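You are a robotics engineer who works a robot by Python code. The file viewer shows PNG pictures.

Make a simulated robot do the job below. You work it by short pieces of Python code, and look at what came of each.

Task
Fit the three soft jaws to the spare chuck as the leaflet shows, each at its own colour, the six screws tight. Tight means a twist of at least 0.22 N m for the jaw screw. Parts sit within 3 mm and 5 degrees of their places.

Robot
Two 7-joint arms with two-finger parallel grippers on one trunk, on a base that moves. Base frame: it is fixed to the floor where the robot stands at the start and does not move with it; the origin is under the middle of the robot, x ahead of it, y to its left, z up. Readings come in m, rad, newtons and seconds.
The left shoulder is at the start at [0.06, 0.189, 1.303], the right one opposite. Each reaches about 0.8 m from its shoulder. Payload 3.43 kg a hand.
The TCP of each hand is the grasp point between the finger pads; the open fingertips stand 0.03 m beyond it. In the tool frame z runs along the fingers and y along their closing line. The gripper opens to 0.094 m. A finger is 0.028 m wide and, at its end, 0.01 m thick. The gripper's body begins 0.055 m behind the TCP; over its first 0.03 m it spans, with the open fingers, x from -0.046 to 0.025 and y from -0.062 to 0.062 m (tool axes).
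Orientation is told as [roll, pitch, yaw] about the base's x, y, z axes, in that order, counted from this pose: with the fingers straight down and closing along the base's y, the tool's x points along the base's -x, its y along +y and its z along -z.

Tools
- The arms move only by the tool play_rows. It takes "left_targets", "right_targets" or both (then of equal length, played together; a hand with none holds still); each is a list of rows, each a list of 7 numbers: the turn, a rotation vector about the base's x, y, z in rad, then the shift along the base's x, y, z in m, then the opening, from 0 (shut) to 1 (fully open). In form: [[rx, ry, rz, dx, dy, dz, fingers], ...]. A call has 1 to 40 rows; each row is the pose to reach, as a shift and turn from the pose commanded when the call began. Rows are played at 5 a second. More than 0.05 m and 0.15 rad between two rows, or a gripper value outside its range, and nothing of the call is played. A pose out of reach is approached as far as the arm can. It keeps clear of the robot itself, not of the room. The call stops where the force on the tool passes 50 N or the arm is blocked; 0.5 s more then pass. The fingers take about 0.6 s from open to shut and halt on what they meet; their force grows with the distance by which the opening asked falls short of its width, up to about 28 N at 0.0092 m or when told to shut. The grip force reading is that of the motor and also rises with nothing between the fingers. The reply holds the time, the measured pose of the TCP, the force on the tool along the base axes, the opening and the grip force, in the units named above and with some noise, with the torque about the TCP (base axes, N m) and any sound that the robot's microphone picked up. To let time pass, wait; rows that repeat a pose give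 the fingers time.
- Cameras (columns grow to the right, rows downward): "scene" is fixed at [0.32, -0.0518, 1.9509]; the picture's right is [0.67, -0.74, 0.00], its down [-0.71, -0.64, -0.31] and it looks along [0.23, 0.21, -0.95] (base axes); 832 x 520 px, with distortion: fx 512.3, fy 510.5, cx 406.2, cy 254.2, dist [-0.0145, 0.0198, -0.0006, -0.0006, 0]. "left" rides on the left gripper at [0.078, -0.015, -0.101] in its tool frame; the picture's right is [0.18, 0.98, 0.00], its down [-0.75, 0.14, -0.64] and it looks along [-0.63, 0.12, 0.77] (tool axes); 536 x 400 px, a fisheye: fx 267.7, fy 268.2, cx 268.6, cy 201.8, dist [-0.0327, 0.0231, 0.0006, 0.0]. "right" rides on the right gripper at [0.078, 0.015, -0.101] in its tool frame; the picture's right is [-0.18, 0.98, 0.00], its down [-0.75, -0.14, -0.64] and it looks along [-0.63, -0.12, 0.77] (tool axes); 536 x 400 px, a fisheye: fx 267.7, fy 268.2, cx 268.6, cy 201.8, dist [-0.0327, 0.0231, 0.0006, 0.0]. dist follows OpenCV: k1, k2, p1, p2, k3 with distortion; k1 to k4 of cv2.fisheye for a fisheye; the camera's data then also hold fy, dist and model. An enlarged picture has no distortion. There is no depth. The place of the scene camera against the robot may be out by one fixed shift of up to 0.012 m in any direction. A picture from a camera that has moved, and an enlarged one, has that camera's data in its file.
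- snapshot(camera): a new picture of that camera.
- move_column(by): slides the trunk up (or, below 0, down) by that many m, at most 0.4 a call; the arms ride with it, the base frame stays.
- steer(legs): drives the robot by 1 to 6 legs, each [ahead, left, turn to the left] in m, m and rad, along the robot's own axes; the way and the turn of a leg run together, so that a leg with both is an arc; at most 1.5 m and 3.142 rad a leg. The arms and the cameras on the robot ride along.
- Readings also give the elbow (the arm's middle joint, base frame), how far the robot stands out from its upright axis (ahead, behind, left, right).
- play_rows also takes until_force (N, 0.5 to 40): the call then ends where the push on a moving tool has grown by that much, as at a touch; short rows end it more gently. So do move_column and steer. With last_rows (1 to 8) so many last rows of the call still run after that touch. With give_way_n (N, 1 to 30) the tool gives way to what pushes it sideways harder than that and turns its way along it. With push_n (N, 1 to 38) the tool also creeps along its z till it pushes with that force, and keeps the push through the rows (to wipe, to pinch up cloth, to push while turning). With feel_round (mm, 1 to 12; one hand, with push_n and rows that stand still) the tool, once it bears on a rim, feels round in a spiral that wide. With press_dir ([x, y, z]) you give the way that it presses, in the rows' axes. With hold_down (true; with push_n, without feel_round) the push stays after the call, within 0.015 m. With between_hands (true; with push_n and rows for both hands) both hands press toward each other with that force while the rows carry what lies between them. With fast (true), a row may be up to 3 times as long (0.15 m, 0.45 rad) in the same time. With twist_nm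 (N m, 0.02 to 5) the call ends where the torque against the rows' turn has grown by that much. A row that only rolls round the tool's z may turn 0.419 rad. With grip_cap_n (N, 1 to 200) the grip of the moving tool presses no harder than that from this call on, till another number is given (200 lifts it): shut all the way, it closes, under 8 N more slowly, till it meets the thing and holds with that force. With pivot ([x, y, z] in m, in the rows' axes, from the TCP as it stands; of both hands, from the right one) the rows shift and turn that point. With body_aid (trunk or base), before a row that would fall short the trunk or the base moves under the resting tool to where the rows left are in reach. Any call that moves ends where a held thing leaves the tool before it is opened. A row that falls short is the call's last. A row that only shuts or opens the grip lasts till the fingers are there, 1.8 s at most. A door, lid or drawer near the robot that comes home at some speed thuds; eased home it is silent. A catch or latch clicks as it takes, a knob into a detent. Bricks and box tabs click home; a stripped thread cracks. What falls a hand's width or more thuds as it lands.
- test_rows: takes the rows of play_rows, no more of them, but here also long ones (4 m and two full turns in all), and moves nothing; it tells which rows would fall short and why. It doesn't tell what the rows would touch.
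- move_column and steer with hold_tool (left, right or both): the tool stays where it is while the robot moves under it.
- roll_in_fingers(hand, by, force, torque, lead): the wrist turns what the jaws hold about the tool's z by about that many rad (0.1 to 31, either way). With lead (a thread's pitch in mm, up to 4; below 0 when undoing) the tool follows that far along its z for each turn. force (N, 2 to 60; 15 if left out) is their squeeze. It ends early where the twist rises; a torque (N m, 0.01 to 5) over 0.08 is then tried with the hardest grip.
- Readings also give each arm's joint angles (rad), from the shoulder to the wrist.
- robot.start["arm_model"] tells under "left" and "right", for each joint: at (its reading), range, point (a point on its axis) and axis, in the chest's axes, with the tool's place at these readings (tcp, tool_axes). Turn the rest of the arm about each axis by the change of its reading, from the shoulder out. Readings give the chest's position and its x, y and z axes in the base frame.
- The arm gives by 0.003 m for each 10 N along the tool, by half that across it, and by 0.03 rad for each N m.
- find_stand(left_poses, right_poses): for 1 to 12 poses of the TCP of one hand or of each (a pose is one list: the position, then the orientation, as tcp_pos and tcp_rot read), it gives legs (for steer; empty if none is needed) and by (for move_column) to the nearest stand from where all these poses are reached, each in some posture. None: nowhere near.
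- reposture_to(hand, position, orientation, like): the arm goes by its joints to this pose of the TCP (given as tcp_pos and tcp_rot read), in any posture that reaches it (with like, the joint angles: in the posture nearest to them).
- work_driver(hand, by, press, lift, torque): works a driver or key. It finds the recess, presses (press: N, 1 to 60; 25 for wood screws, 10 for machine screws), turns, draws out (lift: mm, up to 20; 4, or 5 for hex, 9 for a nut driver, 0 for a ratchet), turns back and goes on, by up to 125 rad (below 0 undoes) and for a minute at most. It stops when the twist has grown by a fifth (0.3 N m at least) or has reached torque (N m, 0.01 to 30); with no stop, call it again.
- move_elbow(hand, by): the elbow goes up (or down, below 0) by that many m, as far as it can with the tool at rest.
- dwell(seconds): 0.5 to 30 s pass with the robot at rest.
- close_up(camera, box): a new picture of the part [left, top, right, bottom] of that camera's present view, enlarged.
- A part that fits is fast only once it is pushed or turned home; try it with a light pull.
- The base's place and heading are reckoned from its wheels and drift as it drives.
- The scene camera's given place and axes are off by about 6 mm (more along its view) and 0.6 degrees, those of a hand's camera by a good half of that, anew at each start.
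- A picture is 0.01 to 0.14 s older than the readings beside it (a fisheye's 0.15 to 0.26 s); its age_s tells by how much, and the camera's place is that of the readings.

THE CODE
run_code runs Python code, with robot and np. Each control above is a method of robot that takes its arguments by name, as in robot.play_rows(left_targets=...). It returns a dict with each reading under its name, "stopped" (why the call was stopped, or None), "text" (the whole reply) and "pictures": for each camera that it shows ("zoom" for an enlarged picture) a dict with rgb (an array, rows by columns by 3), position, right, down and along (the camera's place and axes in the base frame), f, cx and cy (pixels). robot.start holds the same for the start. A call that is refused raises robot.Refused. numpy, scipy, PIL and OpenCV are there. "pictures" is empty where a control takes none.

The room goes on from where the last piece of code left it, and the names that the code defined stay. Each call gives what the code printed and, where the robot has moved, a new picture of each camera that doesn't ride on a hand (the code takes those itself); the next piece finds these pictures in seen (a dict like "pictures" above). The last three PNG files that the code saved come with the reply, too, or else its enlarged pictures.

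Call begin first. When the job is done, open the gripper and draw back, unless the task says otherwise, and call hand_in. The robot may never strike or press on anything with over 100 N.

Request:
begin()

```text
The code runs in /workdir/runs/start0.
time: 0.0
left_tcp_pos: [0.3787, 0.1688, 1.2552]
left_tcp_rot: [-0.001, 0.001, -0.002]
left_wrist_force: [0.5, -0.1, 0.2]
left_wrist_torque: [-0.01, 0.01, 0.02]
left_gripper_width: 0.094
left_grip_force: 0.1
left_joint angles: [-0.063, 0.14, 0.058, 2.068, 0.0, 0.876, 0.063]
left_elbow: [0.1454, 0.1842, 1.6098]
right_tcp_pos: [0.3323, -0.1095, 1.2651]
right_tcp_rot: [-0.001, 0.002, -0.001]
right_wrist_force: [0.1, 0.1, -0.2]
right_wrist_torque: [0.01, 0.02, 0.03]
right_gripper_width: 0.094
right_grip_force: 0.1
right_joint angles: [-0.283, -0.003, 0.115, 2.149, 0.0, 0.883, 0.283]
right_elbow: [0.1095, -0.1731, 1.6161]
trunk travel left (down, up): [-0.875, 0.115]
robot x, y, heading: [-0.0005, -0.0046, 0.003]
stands out: [0.424, 0.23, 0.258, 0.27]
chest position: [0.0014, -0.0001, 1.3034]
chest axes: [[1.0, 0.0, -0.0009], [0.0, 1.0, -0.0001], [0.0009, 0.0001, 1.0]]
at 0 s; pictures: scene
```

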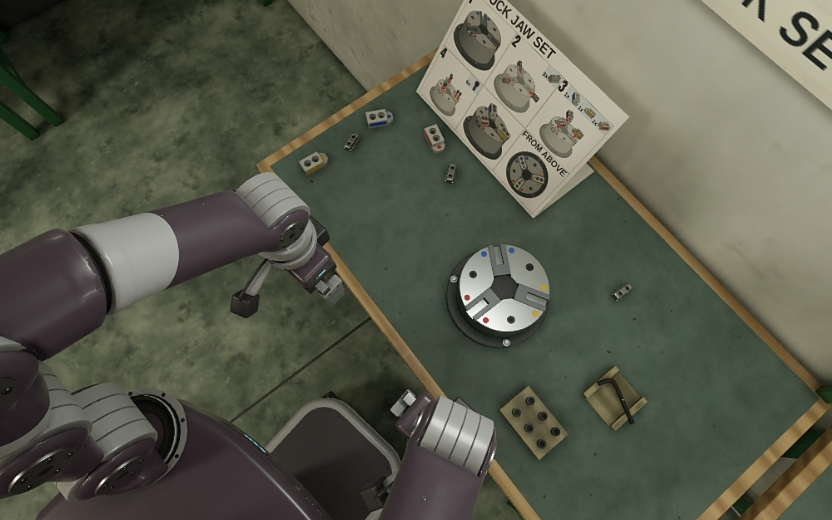

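```python
import json
print(robot.start.keys())
print(robot.start['text'])
print(robot.start['arm_model'])
from PIL import Image
def save(p,name):
    Image.fromarray(p['rgb']).save(name)
r=robot.close_up(camera='scene',box=[410,0,640,220]); save(r['pictures']['zoom'],'a.png')
print(r['pictures']['zoom']['rgb'].shape, {k:v for k,v in r['pictures']['zoom'].items() if k!='rgb'})
r=robot.close_up(camera='scene',box=[430,230,570,360]); save(r['pictures']['zoom'],'b.png')
r=robot.close_up(camera='scene',box=[480,350,660,470]); save(r['pictures']['zoom'],'c.png')
```

```text
dict_keys(['stopped', 'text', 'time', 'left_tcp_pos', 'left_tcp_rot', 'left_wrist_force', 'left_wrist_torque', 'left_gripper_width', 'left_grip_force', 'left_joint angles', 'left_elbow', 'right_tcp_pos', 'right_tcp_rot', 'right_wrist_force', 'right_wrist_torque', 'right_gripper_width', 'right_grip_force', 'right_joint angles', 'right_elbow', 'trunk travel left (down, up)', 'robot x, y, heading', 'stands out', 'chest position', 'chest axes', 'pictures', 'arm_model'])
time: 0.0
left_tcp_pos: [0.3787, 0.1688, 1.2552]
left_tcp_rot: [-0.001, 0.001, -0.002]
left_wrist_force: [0.5, -0.1, 0.2]
left_wrist_torque: [-0.01, 0.01, 0.02]
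left_gripper_width: 0.094
left_grip_force: 0.1
left_joint angles: [-0.063, 0.14, 0.058, 2.068, 0.0, 0.876, 0.063]
left_elbow: [0.1454, 0.1842, 1.6098]
right_tcp_pos: [0.3323, -0.1095, 1.2651]
right_tcp_rot: [-0.001, 0.002, -0.001]
right_wrist_force: [0.1, 0.1, -0.2]
right_wrist_torque: [0.01, 0.02, 0.03]
right_gripper_width: 0.094
right_grip_force: 0.1
right_joint angles: [-0.283, -0.003, 0.115, 2.149, 0.0, 0.883, 0.283]
right_elbow: [0.1095, -0.1731, 1.6161]
trunk travel left (down, up): [-0.875, 0.115]
robot x, y, heading: [-0.0005, -0.0046, 0.003]
stands out: [0.424, 0.23, 0.258, 0.27]
chest position: [0.0014, -0.0001, 1.3034]
chest axes: [[1.0, 0.0, -0.0009], [0.0, 1.0, -0.0001], [0.0009, 0.0001, 1.0]]
{'left': {'at': [-0.06231, 0.1398, 0.05829, 2.06804, -0.00017, 0.87546, 0.06231], 'range': [[-2.25147, 2.25147], [-0.31416, 2.70526], [-0.45379, 1.65806], [0.03491, 2.56563], [-2.86234, 2.86234], [-2.00713, 0.95993], [-3.00197, 3.00197]], 'point': [[0.0589, 0.1887, -0.0995], [0.0589, 0.1887, 0.0005], [0.0808, 0.1873, 0.1577], [0.1458, 0.1832, 0.3066], [0.2343, 0.1777, 0.2779], [0.3754, 0.1689, 0.1602], [0.3754, 0.1689, 0.0902]], 'axis': [[-0.0009, -0.0001, 1.0], [0.0622, 0.9981, 0.0002], [0.0622, 0.9981, 0.0002], [0.0622, 0.9981, 0.0002], [-0.7669, 0.0477, 0.64], [0.0623, 0.9981, 0.0003], [-0.0009, -0.0002, 1.0]], 'slides': [False, False, False, False, False, False, False], 'tcp': [0.3755, 0.169, -0.0448], 'tool_axes': [[-1.0, 0.0001, -0.0009], [0.0001, 1.0, 0.0002], [0.0009, 0.0002, -1.0]]}, 'right': {'at': [-0.28205, -0.00367, 0.11484, 2.14763, 0.0, 0.88261, 0.28205], 'range': [[-2.25147, 2.25147], [-0.31416, 2.70526], [-0.45379, 1.65806], [0.03491, 2.56563], [-2.86234, 2.86234], [-2.00713, 0.95993], [-3.00197, 3.00197]], 'point': [[0.0589, -0.189, -0.0996], [0.0589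, -0.189, 0.0004], [0.0582, -0.1892, 0.1592], [0.1081, -0.1747, 0.3132], [0.1935, -0.15, 0.2851], [0.33, -0.1104, 0.1683], [0.3301, -0.1104, 0.0983]], 'axis': [[0.0009, 0.0001, -1.0], [-0.2783, 0.9605, -0.0001], [-0.2783, 0.9605, -0.0001], [-0.2783, 0.9605, -0.0001], [0.7424, 0.2151, -0.6345], [-0.2784, 0.9605, -0.0002], [0.0008, 0.0001, -1.0]], 'slides': [False, False, False, False, False, False, False], 'tcp': [0.3302, -0.1104, -0.0367], 'tool_axes': [[-1.0, 0.0, -0.0008], [0.0, 1.0, 0.0001], [0.0008, 0.0001, -1.0]]}}
(518, 832, 3) {'position': array([ 0.32  , -0.0518,  1.9509]), 'right': array([ 0.669 , -0.7433,  0.    ]), 'down': array([-0.7058, -0.6352, -0.3136]), 'along': array([ 0.2331,  0.2098, -0.9496]), 'f': 1200.6, 'cx': 136.5, 'cy': 598.8, 'age_s': 0.082}
at 0 s; pictures: a.png, b.png, c.png
```

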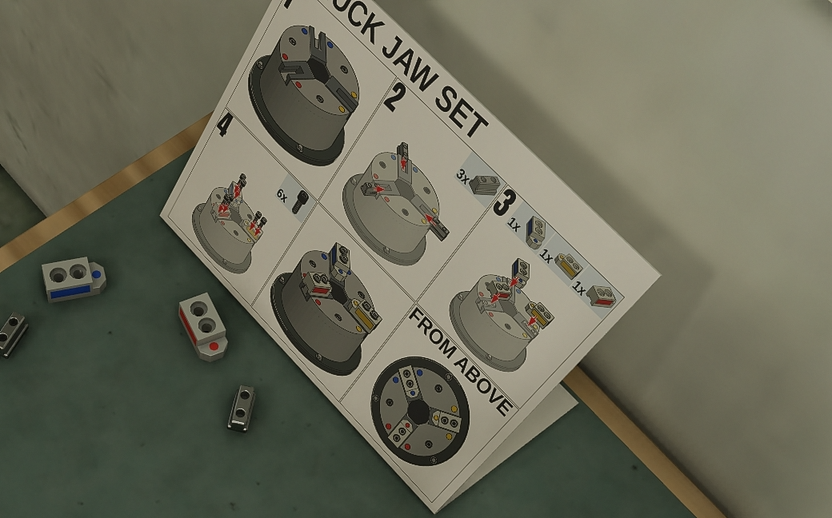

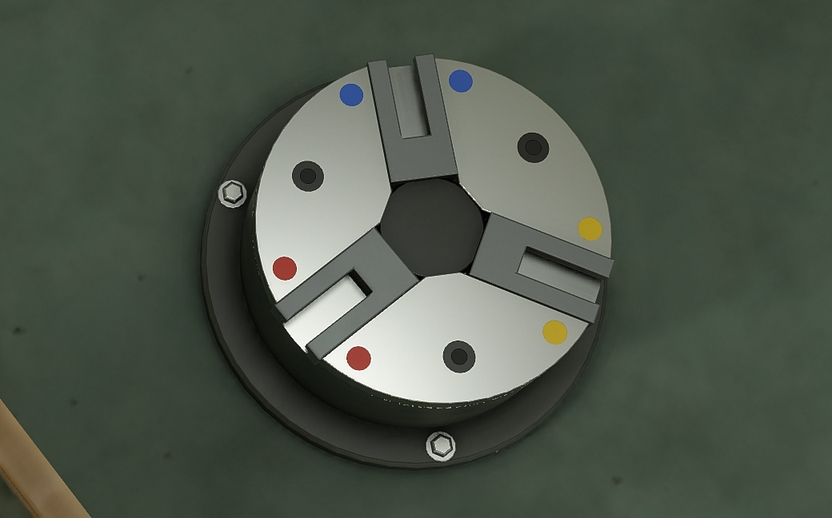

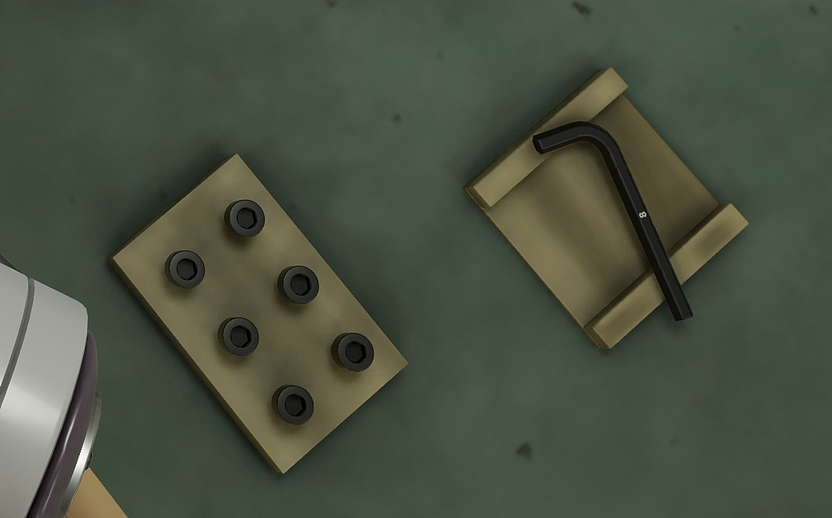

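```python
r=robot.close_up(camera='scene',box=[480,50,570,125]); save(r['pictures']['zoom'],'a.png')
r=robot.close_up(camera='scene',box=[525,75,625,170]); save(r['pictures']['zoom'],'b.png')
r=robot.close_up(camera='scene',box=[490,135,570,210]); save(r['pictures']['zoom'],'c.png')
```

```text
at 0 s; pictures: a.png, b.png, c.png
```

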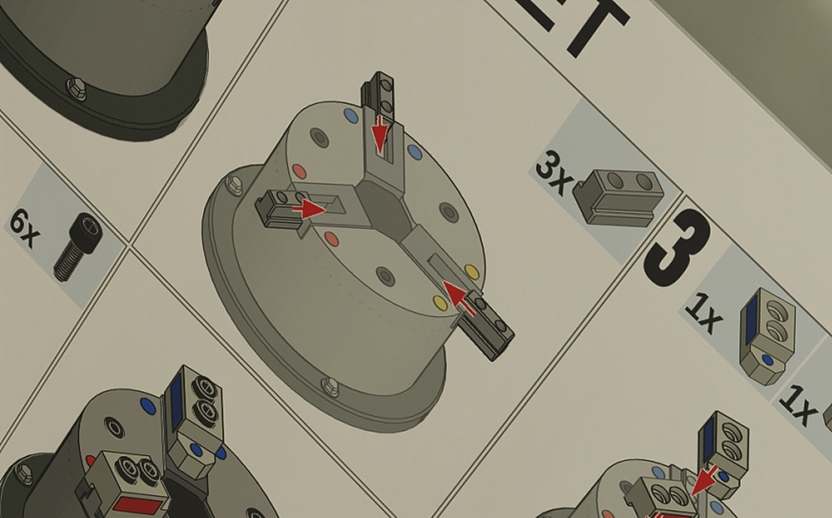

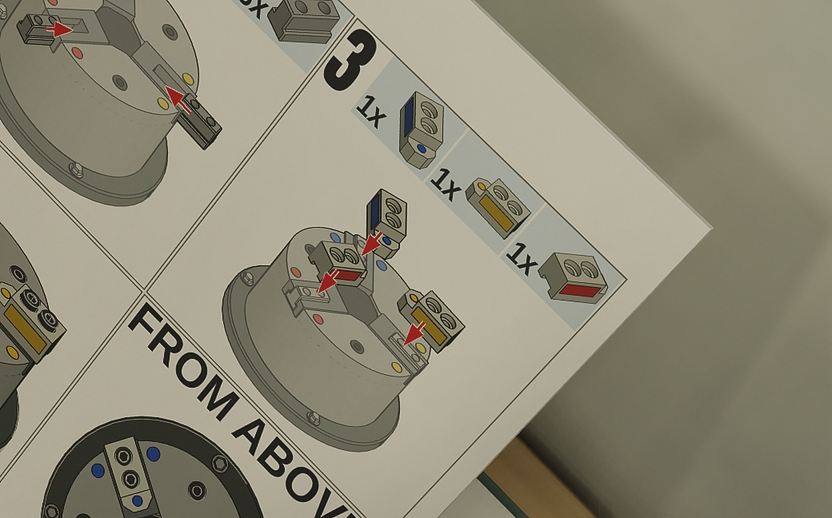

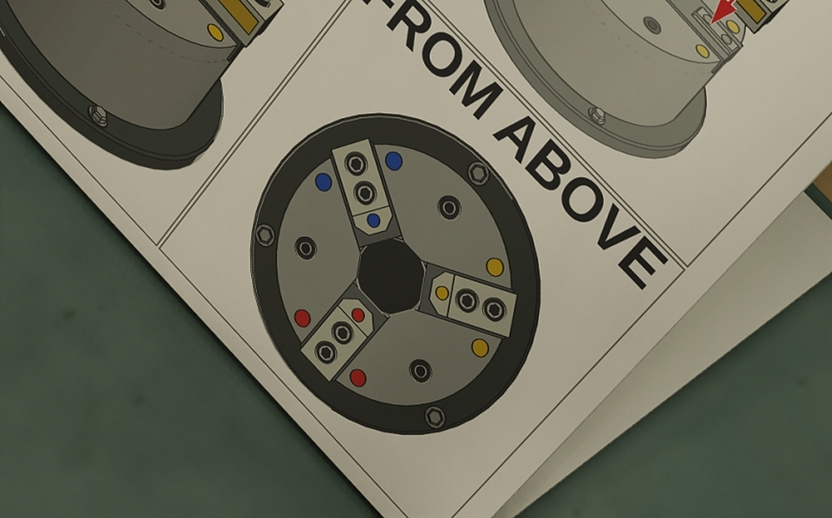

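```python
r=robot.close_up(camera='scene',box=[415,50,495,125]); save(r['pictures']['zoom'],'a.png')
r=robot.close_up(camera='scene',box=[450,90,530,170]); save(r['pictures']['zoom'],'b.png')
r=robot.close_up(camera='scene',box=[290,95,470,195]); save(r['pictures']['zoom'],'c.png')
```

```text
at 0 s; pictures: a.png, b.png, c.png
```

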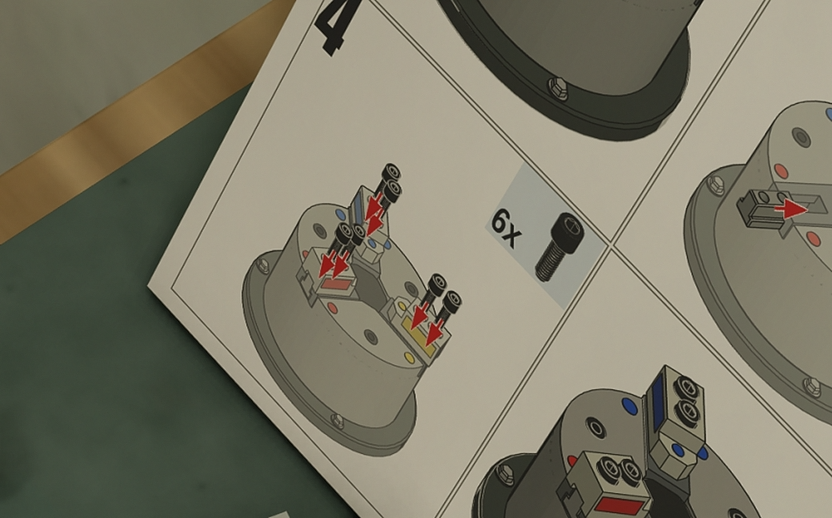

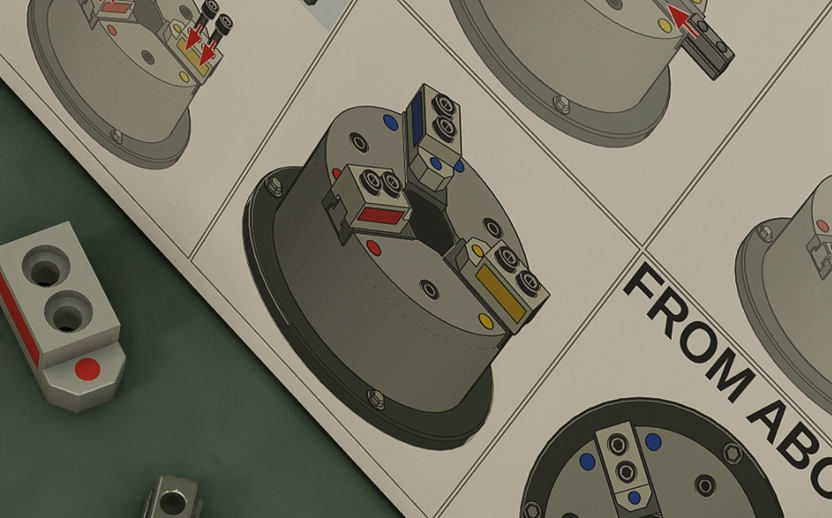

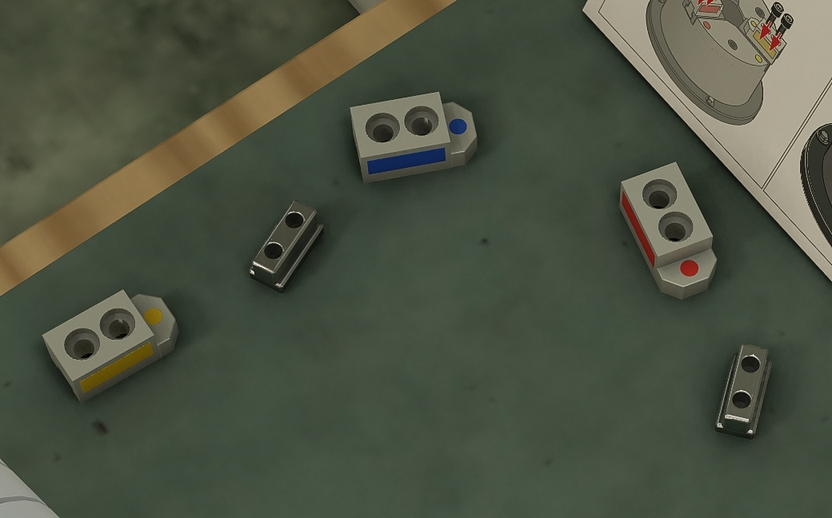

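```python
import cv2, time
from scipy.spatial.transform import Rotation as Rot
np.set_printoptions(precision=4,suppress=True,linewidth=160)
R0=np.array([[-1,0,0],[0,1,0],[0,0,-1.]])
def rpy2R(r): return Rot.from_euler('xyz',r).as_matrix()@R0
def R2rpy(R): return Rot.from_matrix(R@R0.T).as_euler('xyz')
def ray(p,u,v):
    f=p['f']; fy=p.get('fy',f)
    K=np.array([[f,0,p['cx']],[0,fy,p['cy']],[0,0,1.]])
    pt=np.array([[[u,v]]],float)
    if 'dist' in p and p['dist'] is not None:
        if 'fish' in str(p.get('model','')):
            x=cv2.fisheye.undistortPoints(pt,K,np.array(p['dist'],float))[0,0]
        else:
            x=cv2.undistortPoints(pt,K,np.array(p['dist'],float))[0,0]
    else:
        x=np.array([(u-p['cx'])/f,(v-p['cy'])/fy])
    d=x[0]*np.array(p['right'])+x[1]*np.array(p['down'])+np.array(p['along'])
    return np.array(p['position'],float),d/np.linalg.norm(d)
def onz(p,u,v,z):
    o,d=ray(p,u,v); return o+d*(z-o[2])/d[2]
def proj(p,X):
    X=np.atleast_2d(X)-np.array(p['position'])
    M=np.array([p['right'],p['down'],p['along']]).T
    c=np.linalg.solve(M,X.T).T
    f=p['f']; fy=p.get('fy',f)
    K=np.array([[f,0,p['cx']],[0,fy,p['cy']],[0,0,1.]])
    if 'dist' in p and p['dist'] is not None:
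        if 'fish' in str(p.get('model','')):
            return cv2.fisheye.projectPoints(c.reshape(-1,1,3),np.zeros(3),np.zeros(3),K,np.array(p['dist'],float))[0].reshape(-1,2)
        return cv2.projectPoints(c.reshape(-1,1,3),np.zeros(3),np.zeros(3),K,np.array(p['dist'],float))[0].reshape(-1,2)
    return np.c_[c[:,0]/c[:,2]*f+p['cx'],c[:,1]/c[:,2]*fy+p['cy']]
def tri(obs):
    A=np.zeros((3,3));b=np.zeros(3);rs=[]
    for p,u,v in obs:
        o,d=ray(p,u,v);P=np.eye(3)-np.outer(d,d);A+=P;b+=P@o;rs.append((o,P))
    X=np.linalg.solve(A,b)
    return X,[float(np.linalg.norm(P@(X-o))) for o,P in rs]
rl=robot.snapshot(camera='left'); rr=robot.snapshot(camera='right')
L0=rl['pictures']['left'];Rr0=rr['pictures']['right']
print({k:v for k,v in L0.items() if k!='rgb'})
print(rl.keys()); print(rl['text'])
save(L0,'a.png');save(Rr0,'b.png')
S0=robot.start['pictures']['scene']
print({k:v for k,v in S0.items() if k!='rgb'})
import os; print(os.listdir('.'))
```

```text
{'position': array([0.2993, 0.1546, 1.3587]), 'right': array([-0.1854,  0.9826,  0.001 ]), 'down': array([0.755 , 0.1417, 0.6402]), 'along': array([ 0.6289,  0.1195, -0.7682]), 'f': 267.7, 'cx': 268.6, 'cy': 201.8, 'fy': 268.2, 'dist': array([-0.0327,  0.0231,  0.0006,  0.    ]), 'model': 'fisheye', 'age_s': 0.201}
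dict_keys(['stopped', 'text', 'taken', 'pictures'])
taken
{'position': array([ 0.32  , -0.0518,  1.9509]), 'right': array([ 0.669 , -0.7433,  0.    ]), 'down': array([-0.7058, -0.6352, -0.3136]), 'along': array([ 0.2331,  0.2098, -0.9496]), 'f': 512.3, 'cx': 406.2, 'cy': 254.2, 'fy': 510.5, 'dist': array([-0.0145,  0.0198, -0.0006, -0.0006,  0.    ]), 'model': 'radial', 'age_s': 0.082}
['now.json', '.link', '.new', 'a.png', '.mark', 'c.png', '.shown', 'printed.txt', 'pics', 'b.png']
at 0 s; pictures: a.png, b.png
```

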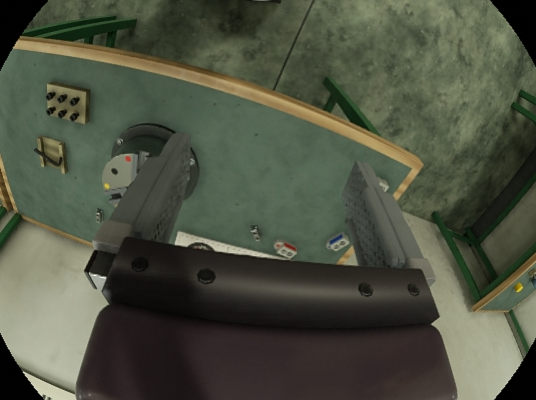

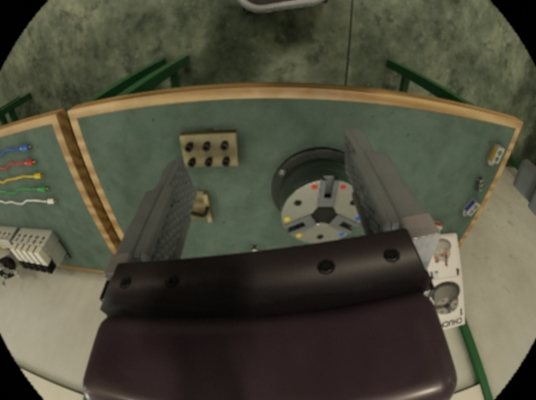

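```python
print('red dot a',tri([(S0,467,297.5),(Rr0,343,186)]))
print('red dot b',tri([(S0,485.5,320),(Rr0,314,187),(L0,128,159)]))
print('yel',tri([(S0,535.5,314),(Rr0,286,219),(L0,107,186)]))
print('blue jaw',tri([(S0,376,117),(Rr0,470,207),(L0,337,241)]))
print('red jaw',tri([(S0,432,135),(L0,287,249)]))
print('nut',tri([(S0,451,174),(L0,256,233)]))
print('table corner',tri([(S0,257,165),(L0,424,164),(Rr0,523,122)]))
r=robot.close_up(camera='right',box=[250,130,400,260]); save(r['pictures']['zoom'],'a.png')
print({k:v for k,v in r['pictures']['zoom'].items() if k!='rgb'})
r=robot.close_up(camera='left',box=[20,70,170,200]); save(r['pictures']['zoom'],'b.png')
```

```text
red dot a (array([0.5838, 0.0052, 0.9449]), [0.013145821951474786, 0.013145821951474785])
red dot b (array([ 0.5618, -0.0551,  0.9717]), [0.015832087666665554, 0.013537687960738589, 0.003042666953195588])
yel (array([ 0.6355, -0.1187,  0.9698]), [0.01468673595296645, 0.013426484344078626, 0.002370564887614973])
blue jaw (array([0.8107, 0.4629, 0.8596]), [0.020952763933477864, 0.009685627114040278, 0.01163606700262061])
red jaw (array([0.8361, 0.3195, 0.8967]), [0.013626200777188693, 0.01362620077718868])
nut (array([0.7866, 0.2237, 0.899 ]), [0.01016525414408246, 0.010165254144082495])
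table corner (array([0.5278, 0.6141, 0.8327]), [0.007965249104927899, 0.0047951127954535735, 0.0034513278627602896])
{'position': array([ 0.2546, -0.097 ,  1.3649]), 'right': array([0.1851, 0.9827, 0.0004]), 'down': array([ 0.7535, -0.1422,  0.6418]), 'along': array([ 0.6308, -0.1184, -0.7669]), 'f': 856.1, 'cx': 60.8, 'cy': 293.3, 'age_s': 0.235}
at 0 s; pictures: a.png, b.png
```

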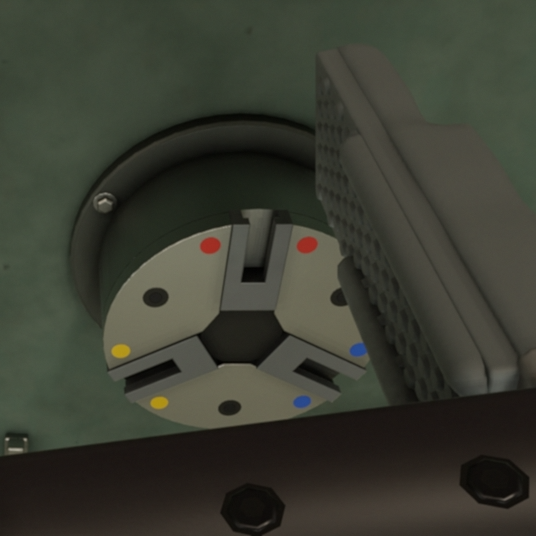

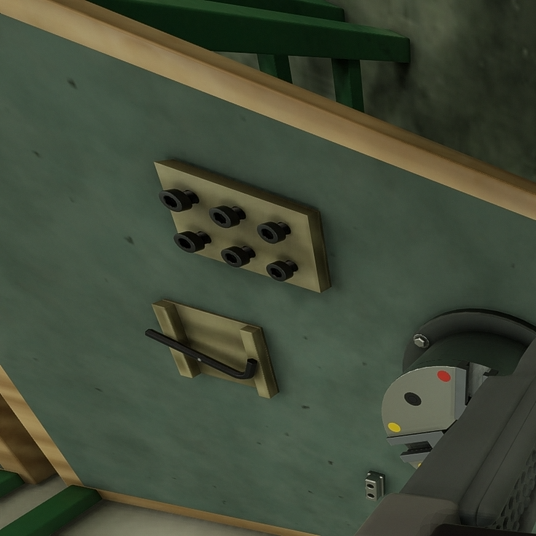

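```python
P=[];Q=[]
for i in range(6):
    r=robot.dwell(seconds=0.5); P.append(np.r_[r['left_tcp_pos'],r['left_tcp_rot']]); Q.append(np.r_[r['right_tcp_pos'],r['right_tcp_rot']])
print(np.array(P));print(np.array(Q)); print(r['text'])
for i in range(3):
    p=robot.snapshot(camera='left')['pictures']['left']; print(p['position'],p['right'],p['along'])
for z in (0.2,0.3,0.4): print(z,onz(S0,365,425,z),onz(S0,325,400,z),onz(S0,398,460,z))
print(onz(S0,335,260,0.86),onz(S0,440,395,0.86),onz(S0,520,505,0.86))
print(onz(S0,250,440,1.3),onz(S0,330,510,1.3))
print(robot.find_stand(left_poses=[[0.84,0.32,0.89,0,0,0],[0.58,0.5,0.89,0,0,0],[0.79,0.47,0.89,0,0,0],[0.65,0.0,1.0,0,0,0]],right_poses=[[0.8,-0.23,0.89,0,0,0],[0.5,-0.25,0.9,0,0,0],[0.65,-0.05,1.1,0,0,0]]))
```

```text
[[ 0.3783  0.1691  1.2555 -0.001   0.003  -0.002 ]
 [ 0.3783  0.169   1.2555 -0.001   0.003  -0.002 ]
 [ 0.3783  0.169   1.2555 -0.001   0.003  -0.002 ]
 [ 0.3783  0.169   1.2555 -0.001   0.003  -0.002 ]
 [ 0.3783  0.169   1.2555 -0.001   0.003  -0.002 ]
 [ 0.3783  0.169   1.2555 -0.001   0.003  -0.002 ]]
[[ 0.332  -0.1092  1.2654 -0.001   0.002  -0.001 ]
 [ 0.332  -0.1092  1.2654 -0.001   0.002  -0.001 ]
 [ 0.332  -0.1092  1.2654 -0.001   0.002  -0.001 ]
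 [ 0.332  -0.1092  1.2654 -0.001   0.002  -0.001 ]
 [ 0.332  -0.1092  1.2654 -0.001   0.002  -0.001 ]
 [ 0.332  -0.1092  1.2654 -0.001   0.002  -0.001 ]]
time: 3.1
left_tcp_pos: [0.3783, 0.169, 1.2555]
left_tcp_rot: [-0.001, 0.003, -0.002]
left_wrist_force: [-0.3, 0.2, -0.3]
left_mean force: [0.15, 0.2, -0.13]
left_wrist_torque: [-0.02, 0.0, 0.0]
left_gripper_width: 0.094
left_grip_force: 0.0
left_joint angles: [-0.061, 0.14, 0.058, 2.068, 0.0, 0.876, 0.061]
left_elbow: [0.1454, 0.1842, 1.6098]
right_tcp_pos: [0.332, -0.1092, 1.2654]
right_tcp_rot: [-0.001, 0.002, -0.001]
right_wrist_force: [0.4, 0.2, -0.1]
right_mean force: [0.13, 0.15, 0.23]
right_wrist_torque: [-0.01, -0.04, -0.03]
right_gripper_width: 0.094
right_grip_force: 0.1
right_joint angles: [-0.283, -0.003, 0.115, 2.147, 0.0, 0.885, 0.283]
right_elbow: [0.1095, -0.1731, 1.6161]
trunk travel left (down, up): [-0.875, 0.115]
robot x, y, heading: [-0.0005, -0.0046, 0.003]
stands out: [0.424, 0.23, 0.258, 0.27]
chest position: [0.0014, -0.0001, 1.3034]
chest axes: [[1.0, 0.0, -0.0009], [0.0, 1.0, -0.0001], [0.0009, 0.0001, 1.0]]
[0.2991 0.1549 1.359 ] [-0.1854  0.9826  0.001 ] [ 0.6282  0.1194 -0.7688]
[0.2991 0.1549 1.359 ] [-0.1854  0.9826  0.001 ] [ 0.6282  0.1194 -0.7688]
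[0.2991 0.1549 1.359 ] [-0.1854  0.9826  0.001 ] [ 0.6282  0.1194 -0.7688]
0.2 [0.2248 0.0423 0.2   ] [0.1937 0.1942 0.2   ] [ 0.2178 -0.1089  0.2   ]
0.3 [0.2302 0.0369 0.3   ] [0.2009 0.1801 0.3   ] [ 0.2236 -0.1056  0.3   ]
0.4 [0.2357 0.0316 0.4   ] [0.2081 0.1661 0.4   ] [ 0.2295 -0.1023  0.4   ]
[0.4712 0.2983 0.86  ] [ 0.4067 -0.0674  0.86  ] [ 0.3539 -0.3178  0.86  ]
[0.18   0.0736 1.3   ] [ 0.1899 -0.0511  1.3   ]
{'stopped': None, 'text': 'legs: [[0.375, 0.075, 0.0]]\nby: 0.0', 'legs': [[0.375, 0.075, 0.0]], 'by': 0.0, 'pictures': {}}
at 3 s; pictures: scene
```

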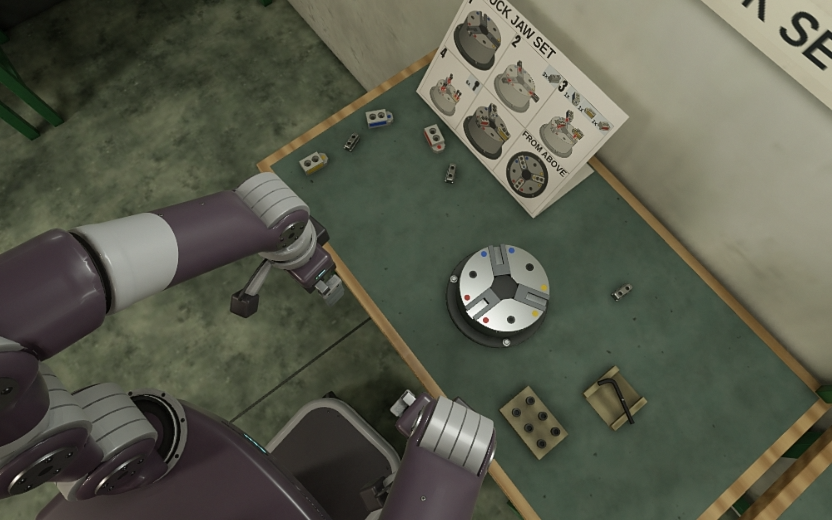

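```python
ST={'last':None,'grip':{'left':1.0,'right':1.0}}
def upd(r):
    if 'left_tcp_pos' in r: ST['last']=r
    return r
def rd(t=0.5): return upd(robot.dwell(seconds=t))
def pose(h,r=None):
    r=r or ST['last']; return np.array(r[h+'_tcp_pos'],float),rpy2R(r[h+'_tcp_rot'])
def Rz(a): return Rot.from_euler('z',a).as_matrix()
def Rax(ax,a): ax=np.array(ax,float); return Rot.from_rotvec(ax/np.linalg.norm(ax)*a).as_matrix()
def down(yaw,pitch=0.0):
    # pitch about the tool's closing line; >0 tips the fingers toward the camera side
    return Rz(yaw)@Rot.from_euler('y',pitch).as_matrix()@R0
def brief(h,r=None):
    r=r or ST['last']
    print(h,'pos',np.array(r[h+'_tcp_pos']),'rot',np.array(r[h+'_tcp_rot']),'F',r[h+'_wrist_force'],r.get(h+'_mean force',''),'T',r[h+'_wrist_torque'],'w',r[h+'_gripper_width'],'gf',r[h+'_grip_force'],'stop',r['stopped'])
def mkrows(h,pos=None,R=None,g=None,step=0.03,astep=0.1,hold=0,rv=None):
    p0,Rc=pose(h)
    d=np.zeros(3) if pos is None else np.array(pos,float)-p0
    if rv is None: rv=np.zeros(3) if R is None else Rot.from_matrix(R@Rc.T).as_rotvec()
    g=ST['grip'][h] if g is None else g
    n=int(max(1,np.ceil(np.linalg.norm(d)/step),np.ceil(np.linalg.norm(rv)/astep)))
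    n=min(n,40-hold)
    rows=[[*map(float,rv*k/n),*map(float,d*k/n),float(g)] for k in range(1,n+1)]
    return rows+[rows[-1]]*hold
def play(h,rows,**kw):
    r=upd(robot.play_rows(**{h+'_targets':rows},**kw)); ST['grip'][h]=rows[-1][6]
    return r
def go(h,pos=None,R=None,g=None,step=0.03,astep=0.1,hold=0,rv=None,quiet=False,**kw):
    r=play(h,mkrows(h,pos,R,g,step,astep,hold,rv),**kw)
    if r['stopped'] and not quiet: print('STOPPED',r['stopped'])
    return r
def rel(h,d,**kw): return go(h,pose(h)[0]+np.array(d,float),**kw)
def test(h,pos=None,R=None,rv=None):
    return robot.test_rows(**{h+'_targets':mkrows(h,pos,R,rv=rv)})['text']
def snap(c): return robot.snapshot(camera=c)['pictures'][c]
def zoom(c,box): return robot.close_up(camera=c,box=[int(round(b)) for b in box])['pictures']['zoom']
rd()
print(test('left',[0.45,0.22,1.25],down(-2.6)))
r=go('left',[0.45,0.22,1.25],down(-2.6),hold=2); print(r['text'])
save(snap('left'),'a.png')
```

```text
every row is in reach
time: 10.2
left_tcp_pos: [0.4487, 0.2203, 1.2521]
left_tcp_rot: [0.002, -0.006, -2.596]
left_wrist_force: [0.4, 0.0, 0.1]
left_mean force: [-0.16, -0.24, -0.02]
left_wrist_torque: [0.0, -0.01, -0.03]
left_gripper_width: 0.094
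left_grip_force: 0.1
left_joint angles: [0.082, 0.346, 0.059, 1.777, 0.003, 0.963, -2.681]
left_elbow: [0.2065, 0.2045, 1.5859]
right_tcp_pos: [0.3321, -0.1091, 1.2654]
right_tcp_rot: [-0.001, 0.002, -0.001]
right_wrist_force: [0.2, -0.6, -0.3]
right_mean force: [-0.09, -0.16, 0.05]
right_wrist_torque: [0.03, -0.02, 0.0]
right_gripper_width: 0.094
right_grip_force: 0.1
right_joint angles: [-0.283, -0.003, 0.115, 2.147, 0.0, 0.885, 0.283]
right_elbow: [0.1097, -0.1715, 1.6178]
left joints allow a turn about the tool's z of: [0.349, -5.585]
trunk travel left (down, up): [-0.875, 0.115]
robot x, y, heading: [-0.0005, -0.0046, 0.003]
stands out: [0.534, 0.23, 0.298, 0.27]
chest position: [0.0016, 0.0, 1.3034]
chest axes: [[1.0, 0.0, -0.001], [0.0, 1.0, -0.0002], [0.001, 0.0002, 1.0]]
at 10 s; pictures: scene, a.png
```

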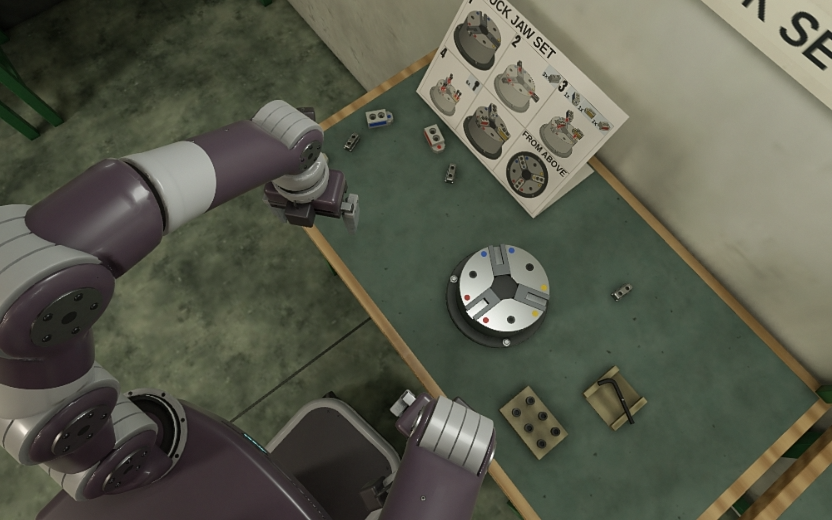

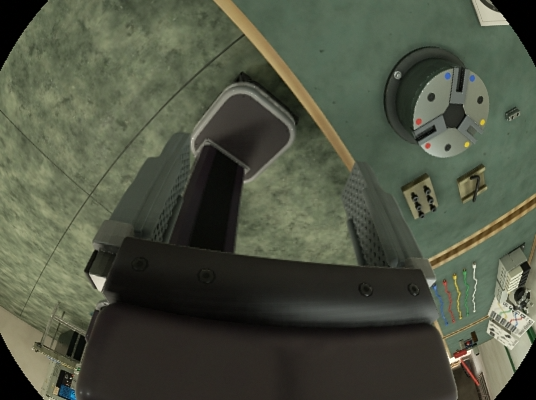

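```python
p=snap('left')
print('column foot',onz(p,225,152,0.25),onz(p,205,143,0.25),onz(p,247,170,0.25),'base front',onz(p,270,98,0.25))
print('edge',onz(p,245,20,0.86),onz(p,355,165,0.86))
r=go('left',[0.36,0.2,1.25],down(0),hold=1); brief('left')
r=upd(robot.steer(legs=[[0.0,0.0,-0.187]])); print(r['robot x, y, heading'],r['stopped'])
r=upd(robot.steer(legs=[[0.24,0.15,0.0]])); print(r['text'])
```

```text
column foot [-0.0958  0.0098  0.25  ] [-0.1184  0.1129  0.25  ] [-0.1062 -0.1347  0.25  ] base front [0.2446 0.0287 0.25  ]
edge [0.4747 0.2965 0.86  ] [ 0.4079 -0.0785  0.86  ]
left pos [0.3601 0.1988 1.2504] rot [-0.001  0.006  0.003] F [0.7, -0.5, 0.0]  T [0.0, -0.01, 0.01] w 0.094 gf 0.1 stop None
[-0.0004, 0.0015, -0.191] None
time: 19.6
left_tcp_pos: [0.6527, 0.227, 1.2511]
left_tcp_rot: [-0.001, 0.006, -0.196]
left_wrist_force: [-0.2, 1.5, 0.4]
left_wrist_torque: [0.0, 0.0, 0.02]
left_gripper_width: 0.094
left_grip_force: 0.0
left_joint angles: [0.035, 0.052, 0.155, 2.091, 0.0, 0.85, -0.035]
left_elbow: [0.431, 0.2635, 1.6089]
right_tcp_pos: [0.5669, -0.0707, 1.2655]
right_tcp_rot: [0.0, 0.002, -0.2]
right_wrist_force: [-0.6, -0.7, -0.9]
right_wrist_torque: [-0.03, 0.0, 0.01]
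right_gripper_width: 0.094
right_grip_force: 0.0
right_joint angles: [-0.283, -0.003, 0.115, 2.147, 0.0, 0.885, 0.283]
right_elbow: [0.3329, -0.0905, 1.6153]
trunk travel left (down, up): [-0.875, 0.115]
robot x, y, heading: [0.2615, 0.1014, -0.195]
stands out: [0.407, 0.253, 0.262, 0.27]
chest position: [0.2615, 0.1029, 1.3014]
chest axes: [[0.9806, -0.196, -0.001], [0.196, 0.9806, -0.0004], [0.0011, 0.0002, 1.0]]
at 20 s; pictures: scene
```

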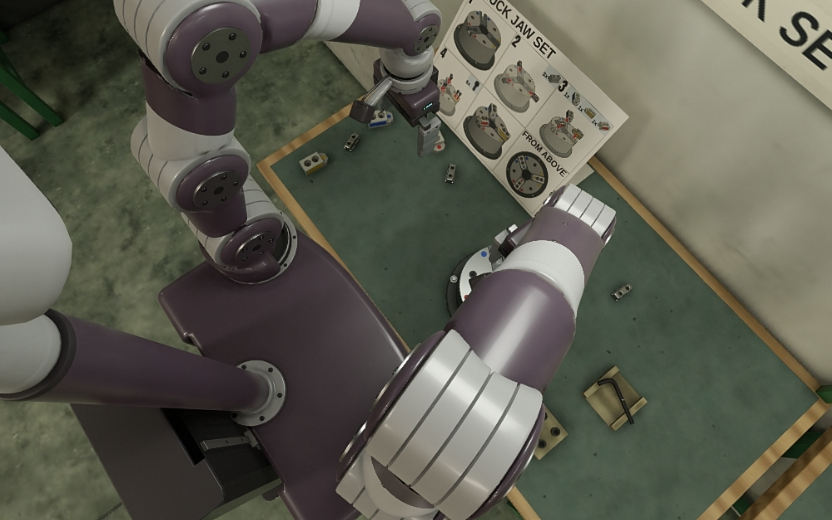

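```python
H0=-0.195
r=go('right',[0.55,-0.30,1.24],down(H0),hold=1); brief('right')
print(test('left',[0.66,0.22,1.2],down(H0)))
r=go('left',[0.66,0.22,1.2],down(H0),hold=2); brief('left')
save(snap('left'),'a.png'); save(snap('right'),'b.png')
```

```text
right pos [ 0.5467 -0.2985  1.2377] rot [ 0.     0.002 -0.2  ] F [-0.4, 1.0, 0.2]  T [0.0, 0.03, -0.04] w 0.094 gf 0.0 stop None
every row is in reach
left pos [0.6612 0.2199 1.2007] rot [ 0.003  0.002 -0.198] F [0.3, -0.1, 1.0] [0.22, -0.16, -0.28] T [-0.01, -0.01, 0.03] w 0.094 gf 0.0 stop None
at 24 s; pictures: scene, a.png, b.png
```

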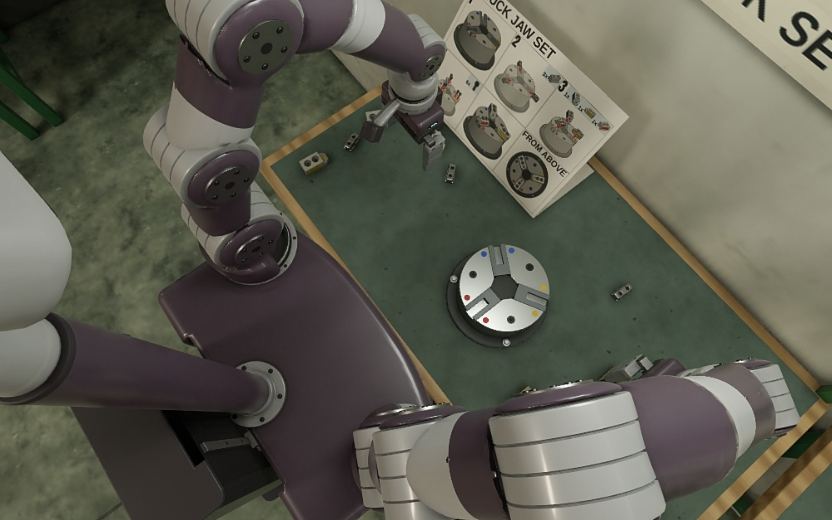

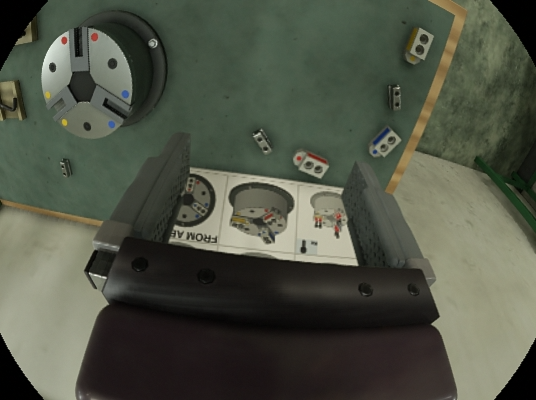

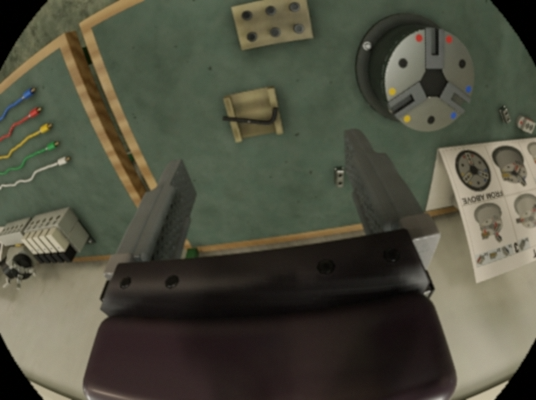

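```python
print(test('left',[0.68,0.26,1.17],down(H0,-0.45)))
r=go('left',[0.68,0.26,1.17],down(H0,-0.45),hold=2); brief('left')
p=snap('left')
save(p,'a.png')
def saver(p,name,rot=True,scale=1):
    im=Image.fromarray(p['rgb'])
    if rot: im=im.rotate(180)
    if scale!=1: im=im.resize((int(im.width*scale),int(im.height*scale)),Image.LANCZOS)
    im.save(name)
saver(zoom('left',[160,20,370,230]),'b.png',scale=2)
```

```text
every row is in reach
left pos [0.6792 0.2619 1.1715] rot [-0.003 -0.455 -0.2  ] F [-0.9, 0.2, -0.1] [0.41, 0.16, 0.13] T [0.0, 0.03, 0.05] w 0.094 gf 0.0 stop None
at 26 s; pictures: scene, a.png, b.png
```

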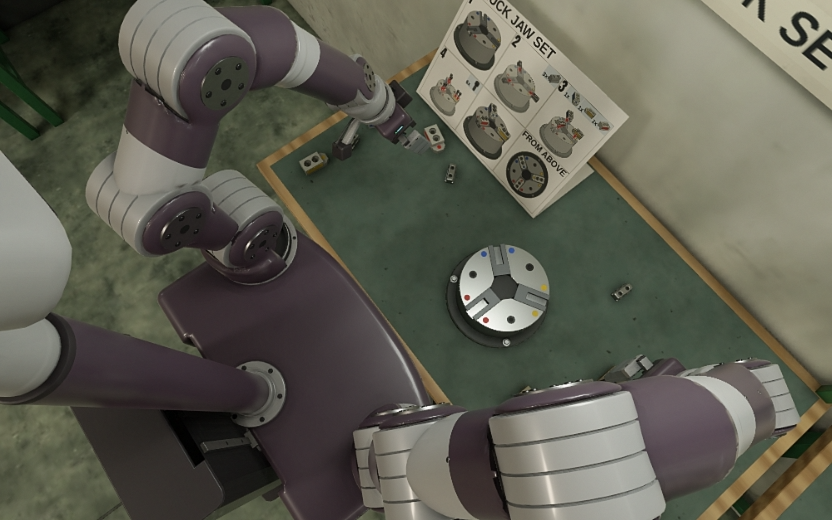

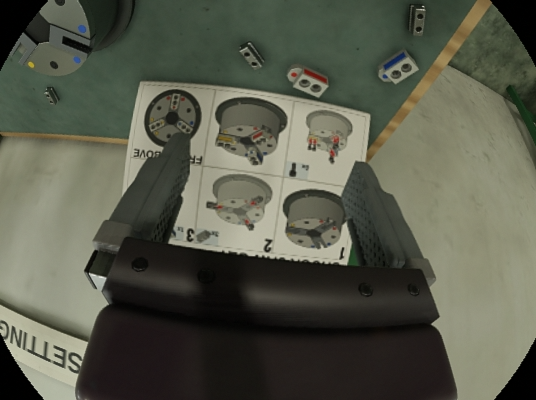

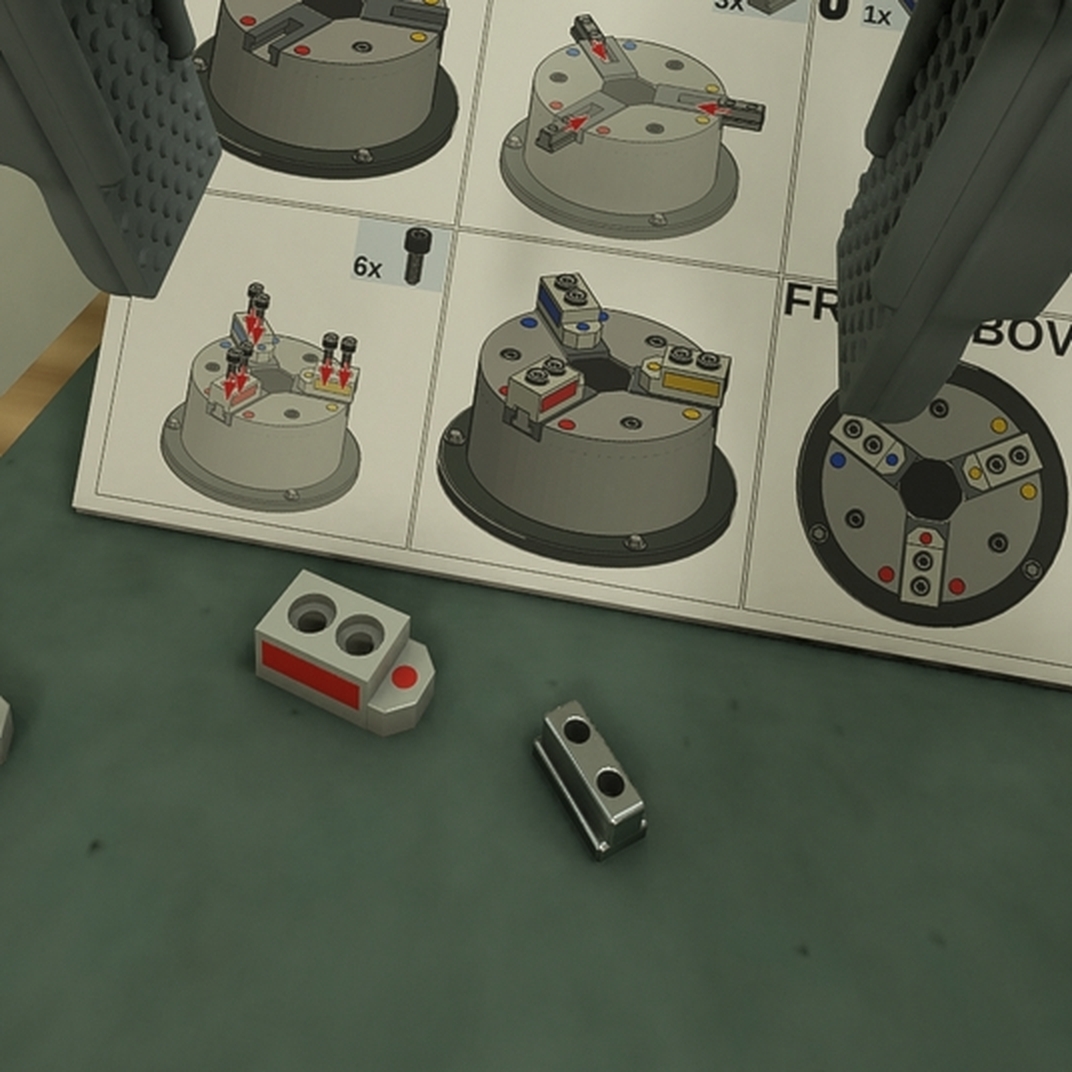

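```python
saver(zoom('left',[210,95,290,175]),'a.png',scale=2)
saver(zoom('left',[138,83,208,153]),'b.png',scale=2)
saver(zoom('left',[192,168,282,258]),'c.png',scale=2)
```

```text
at 26 s; pictures: a.png, b.png, c.png
```

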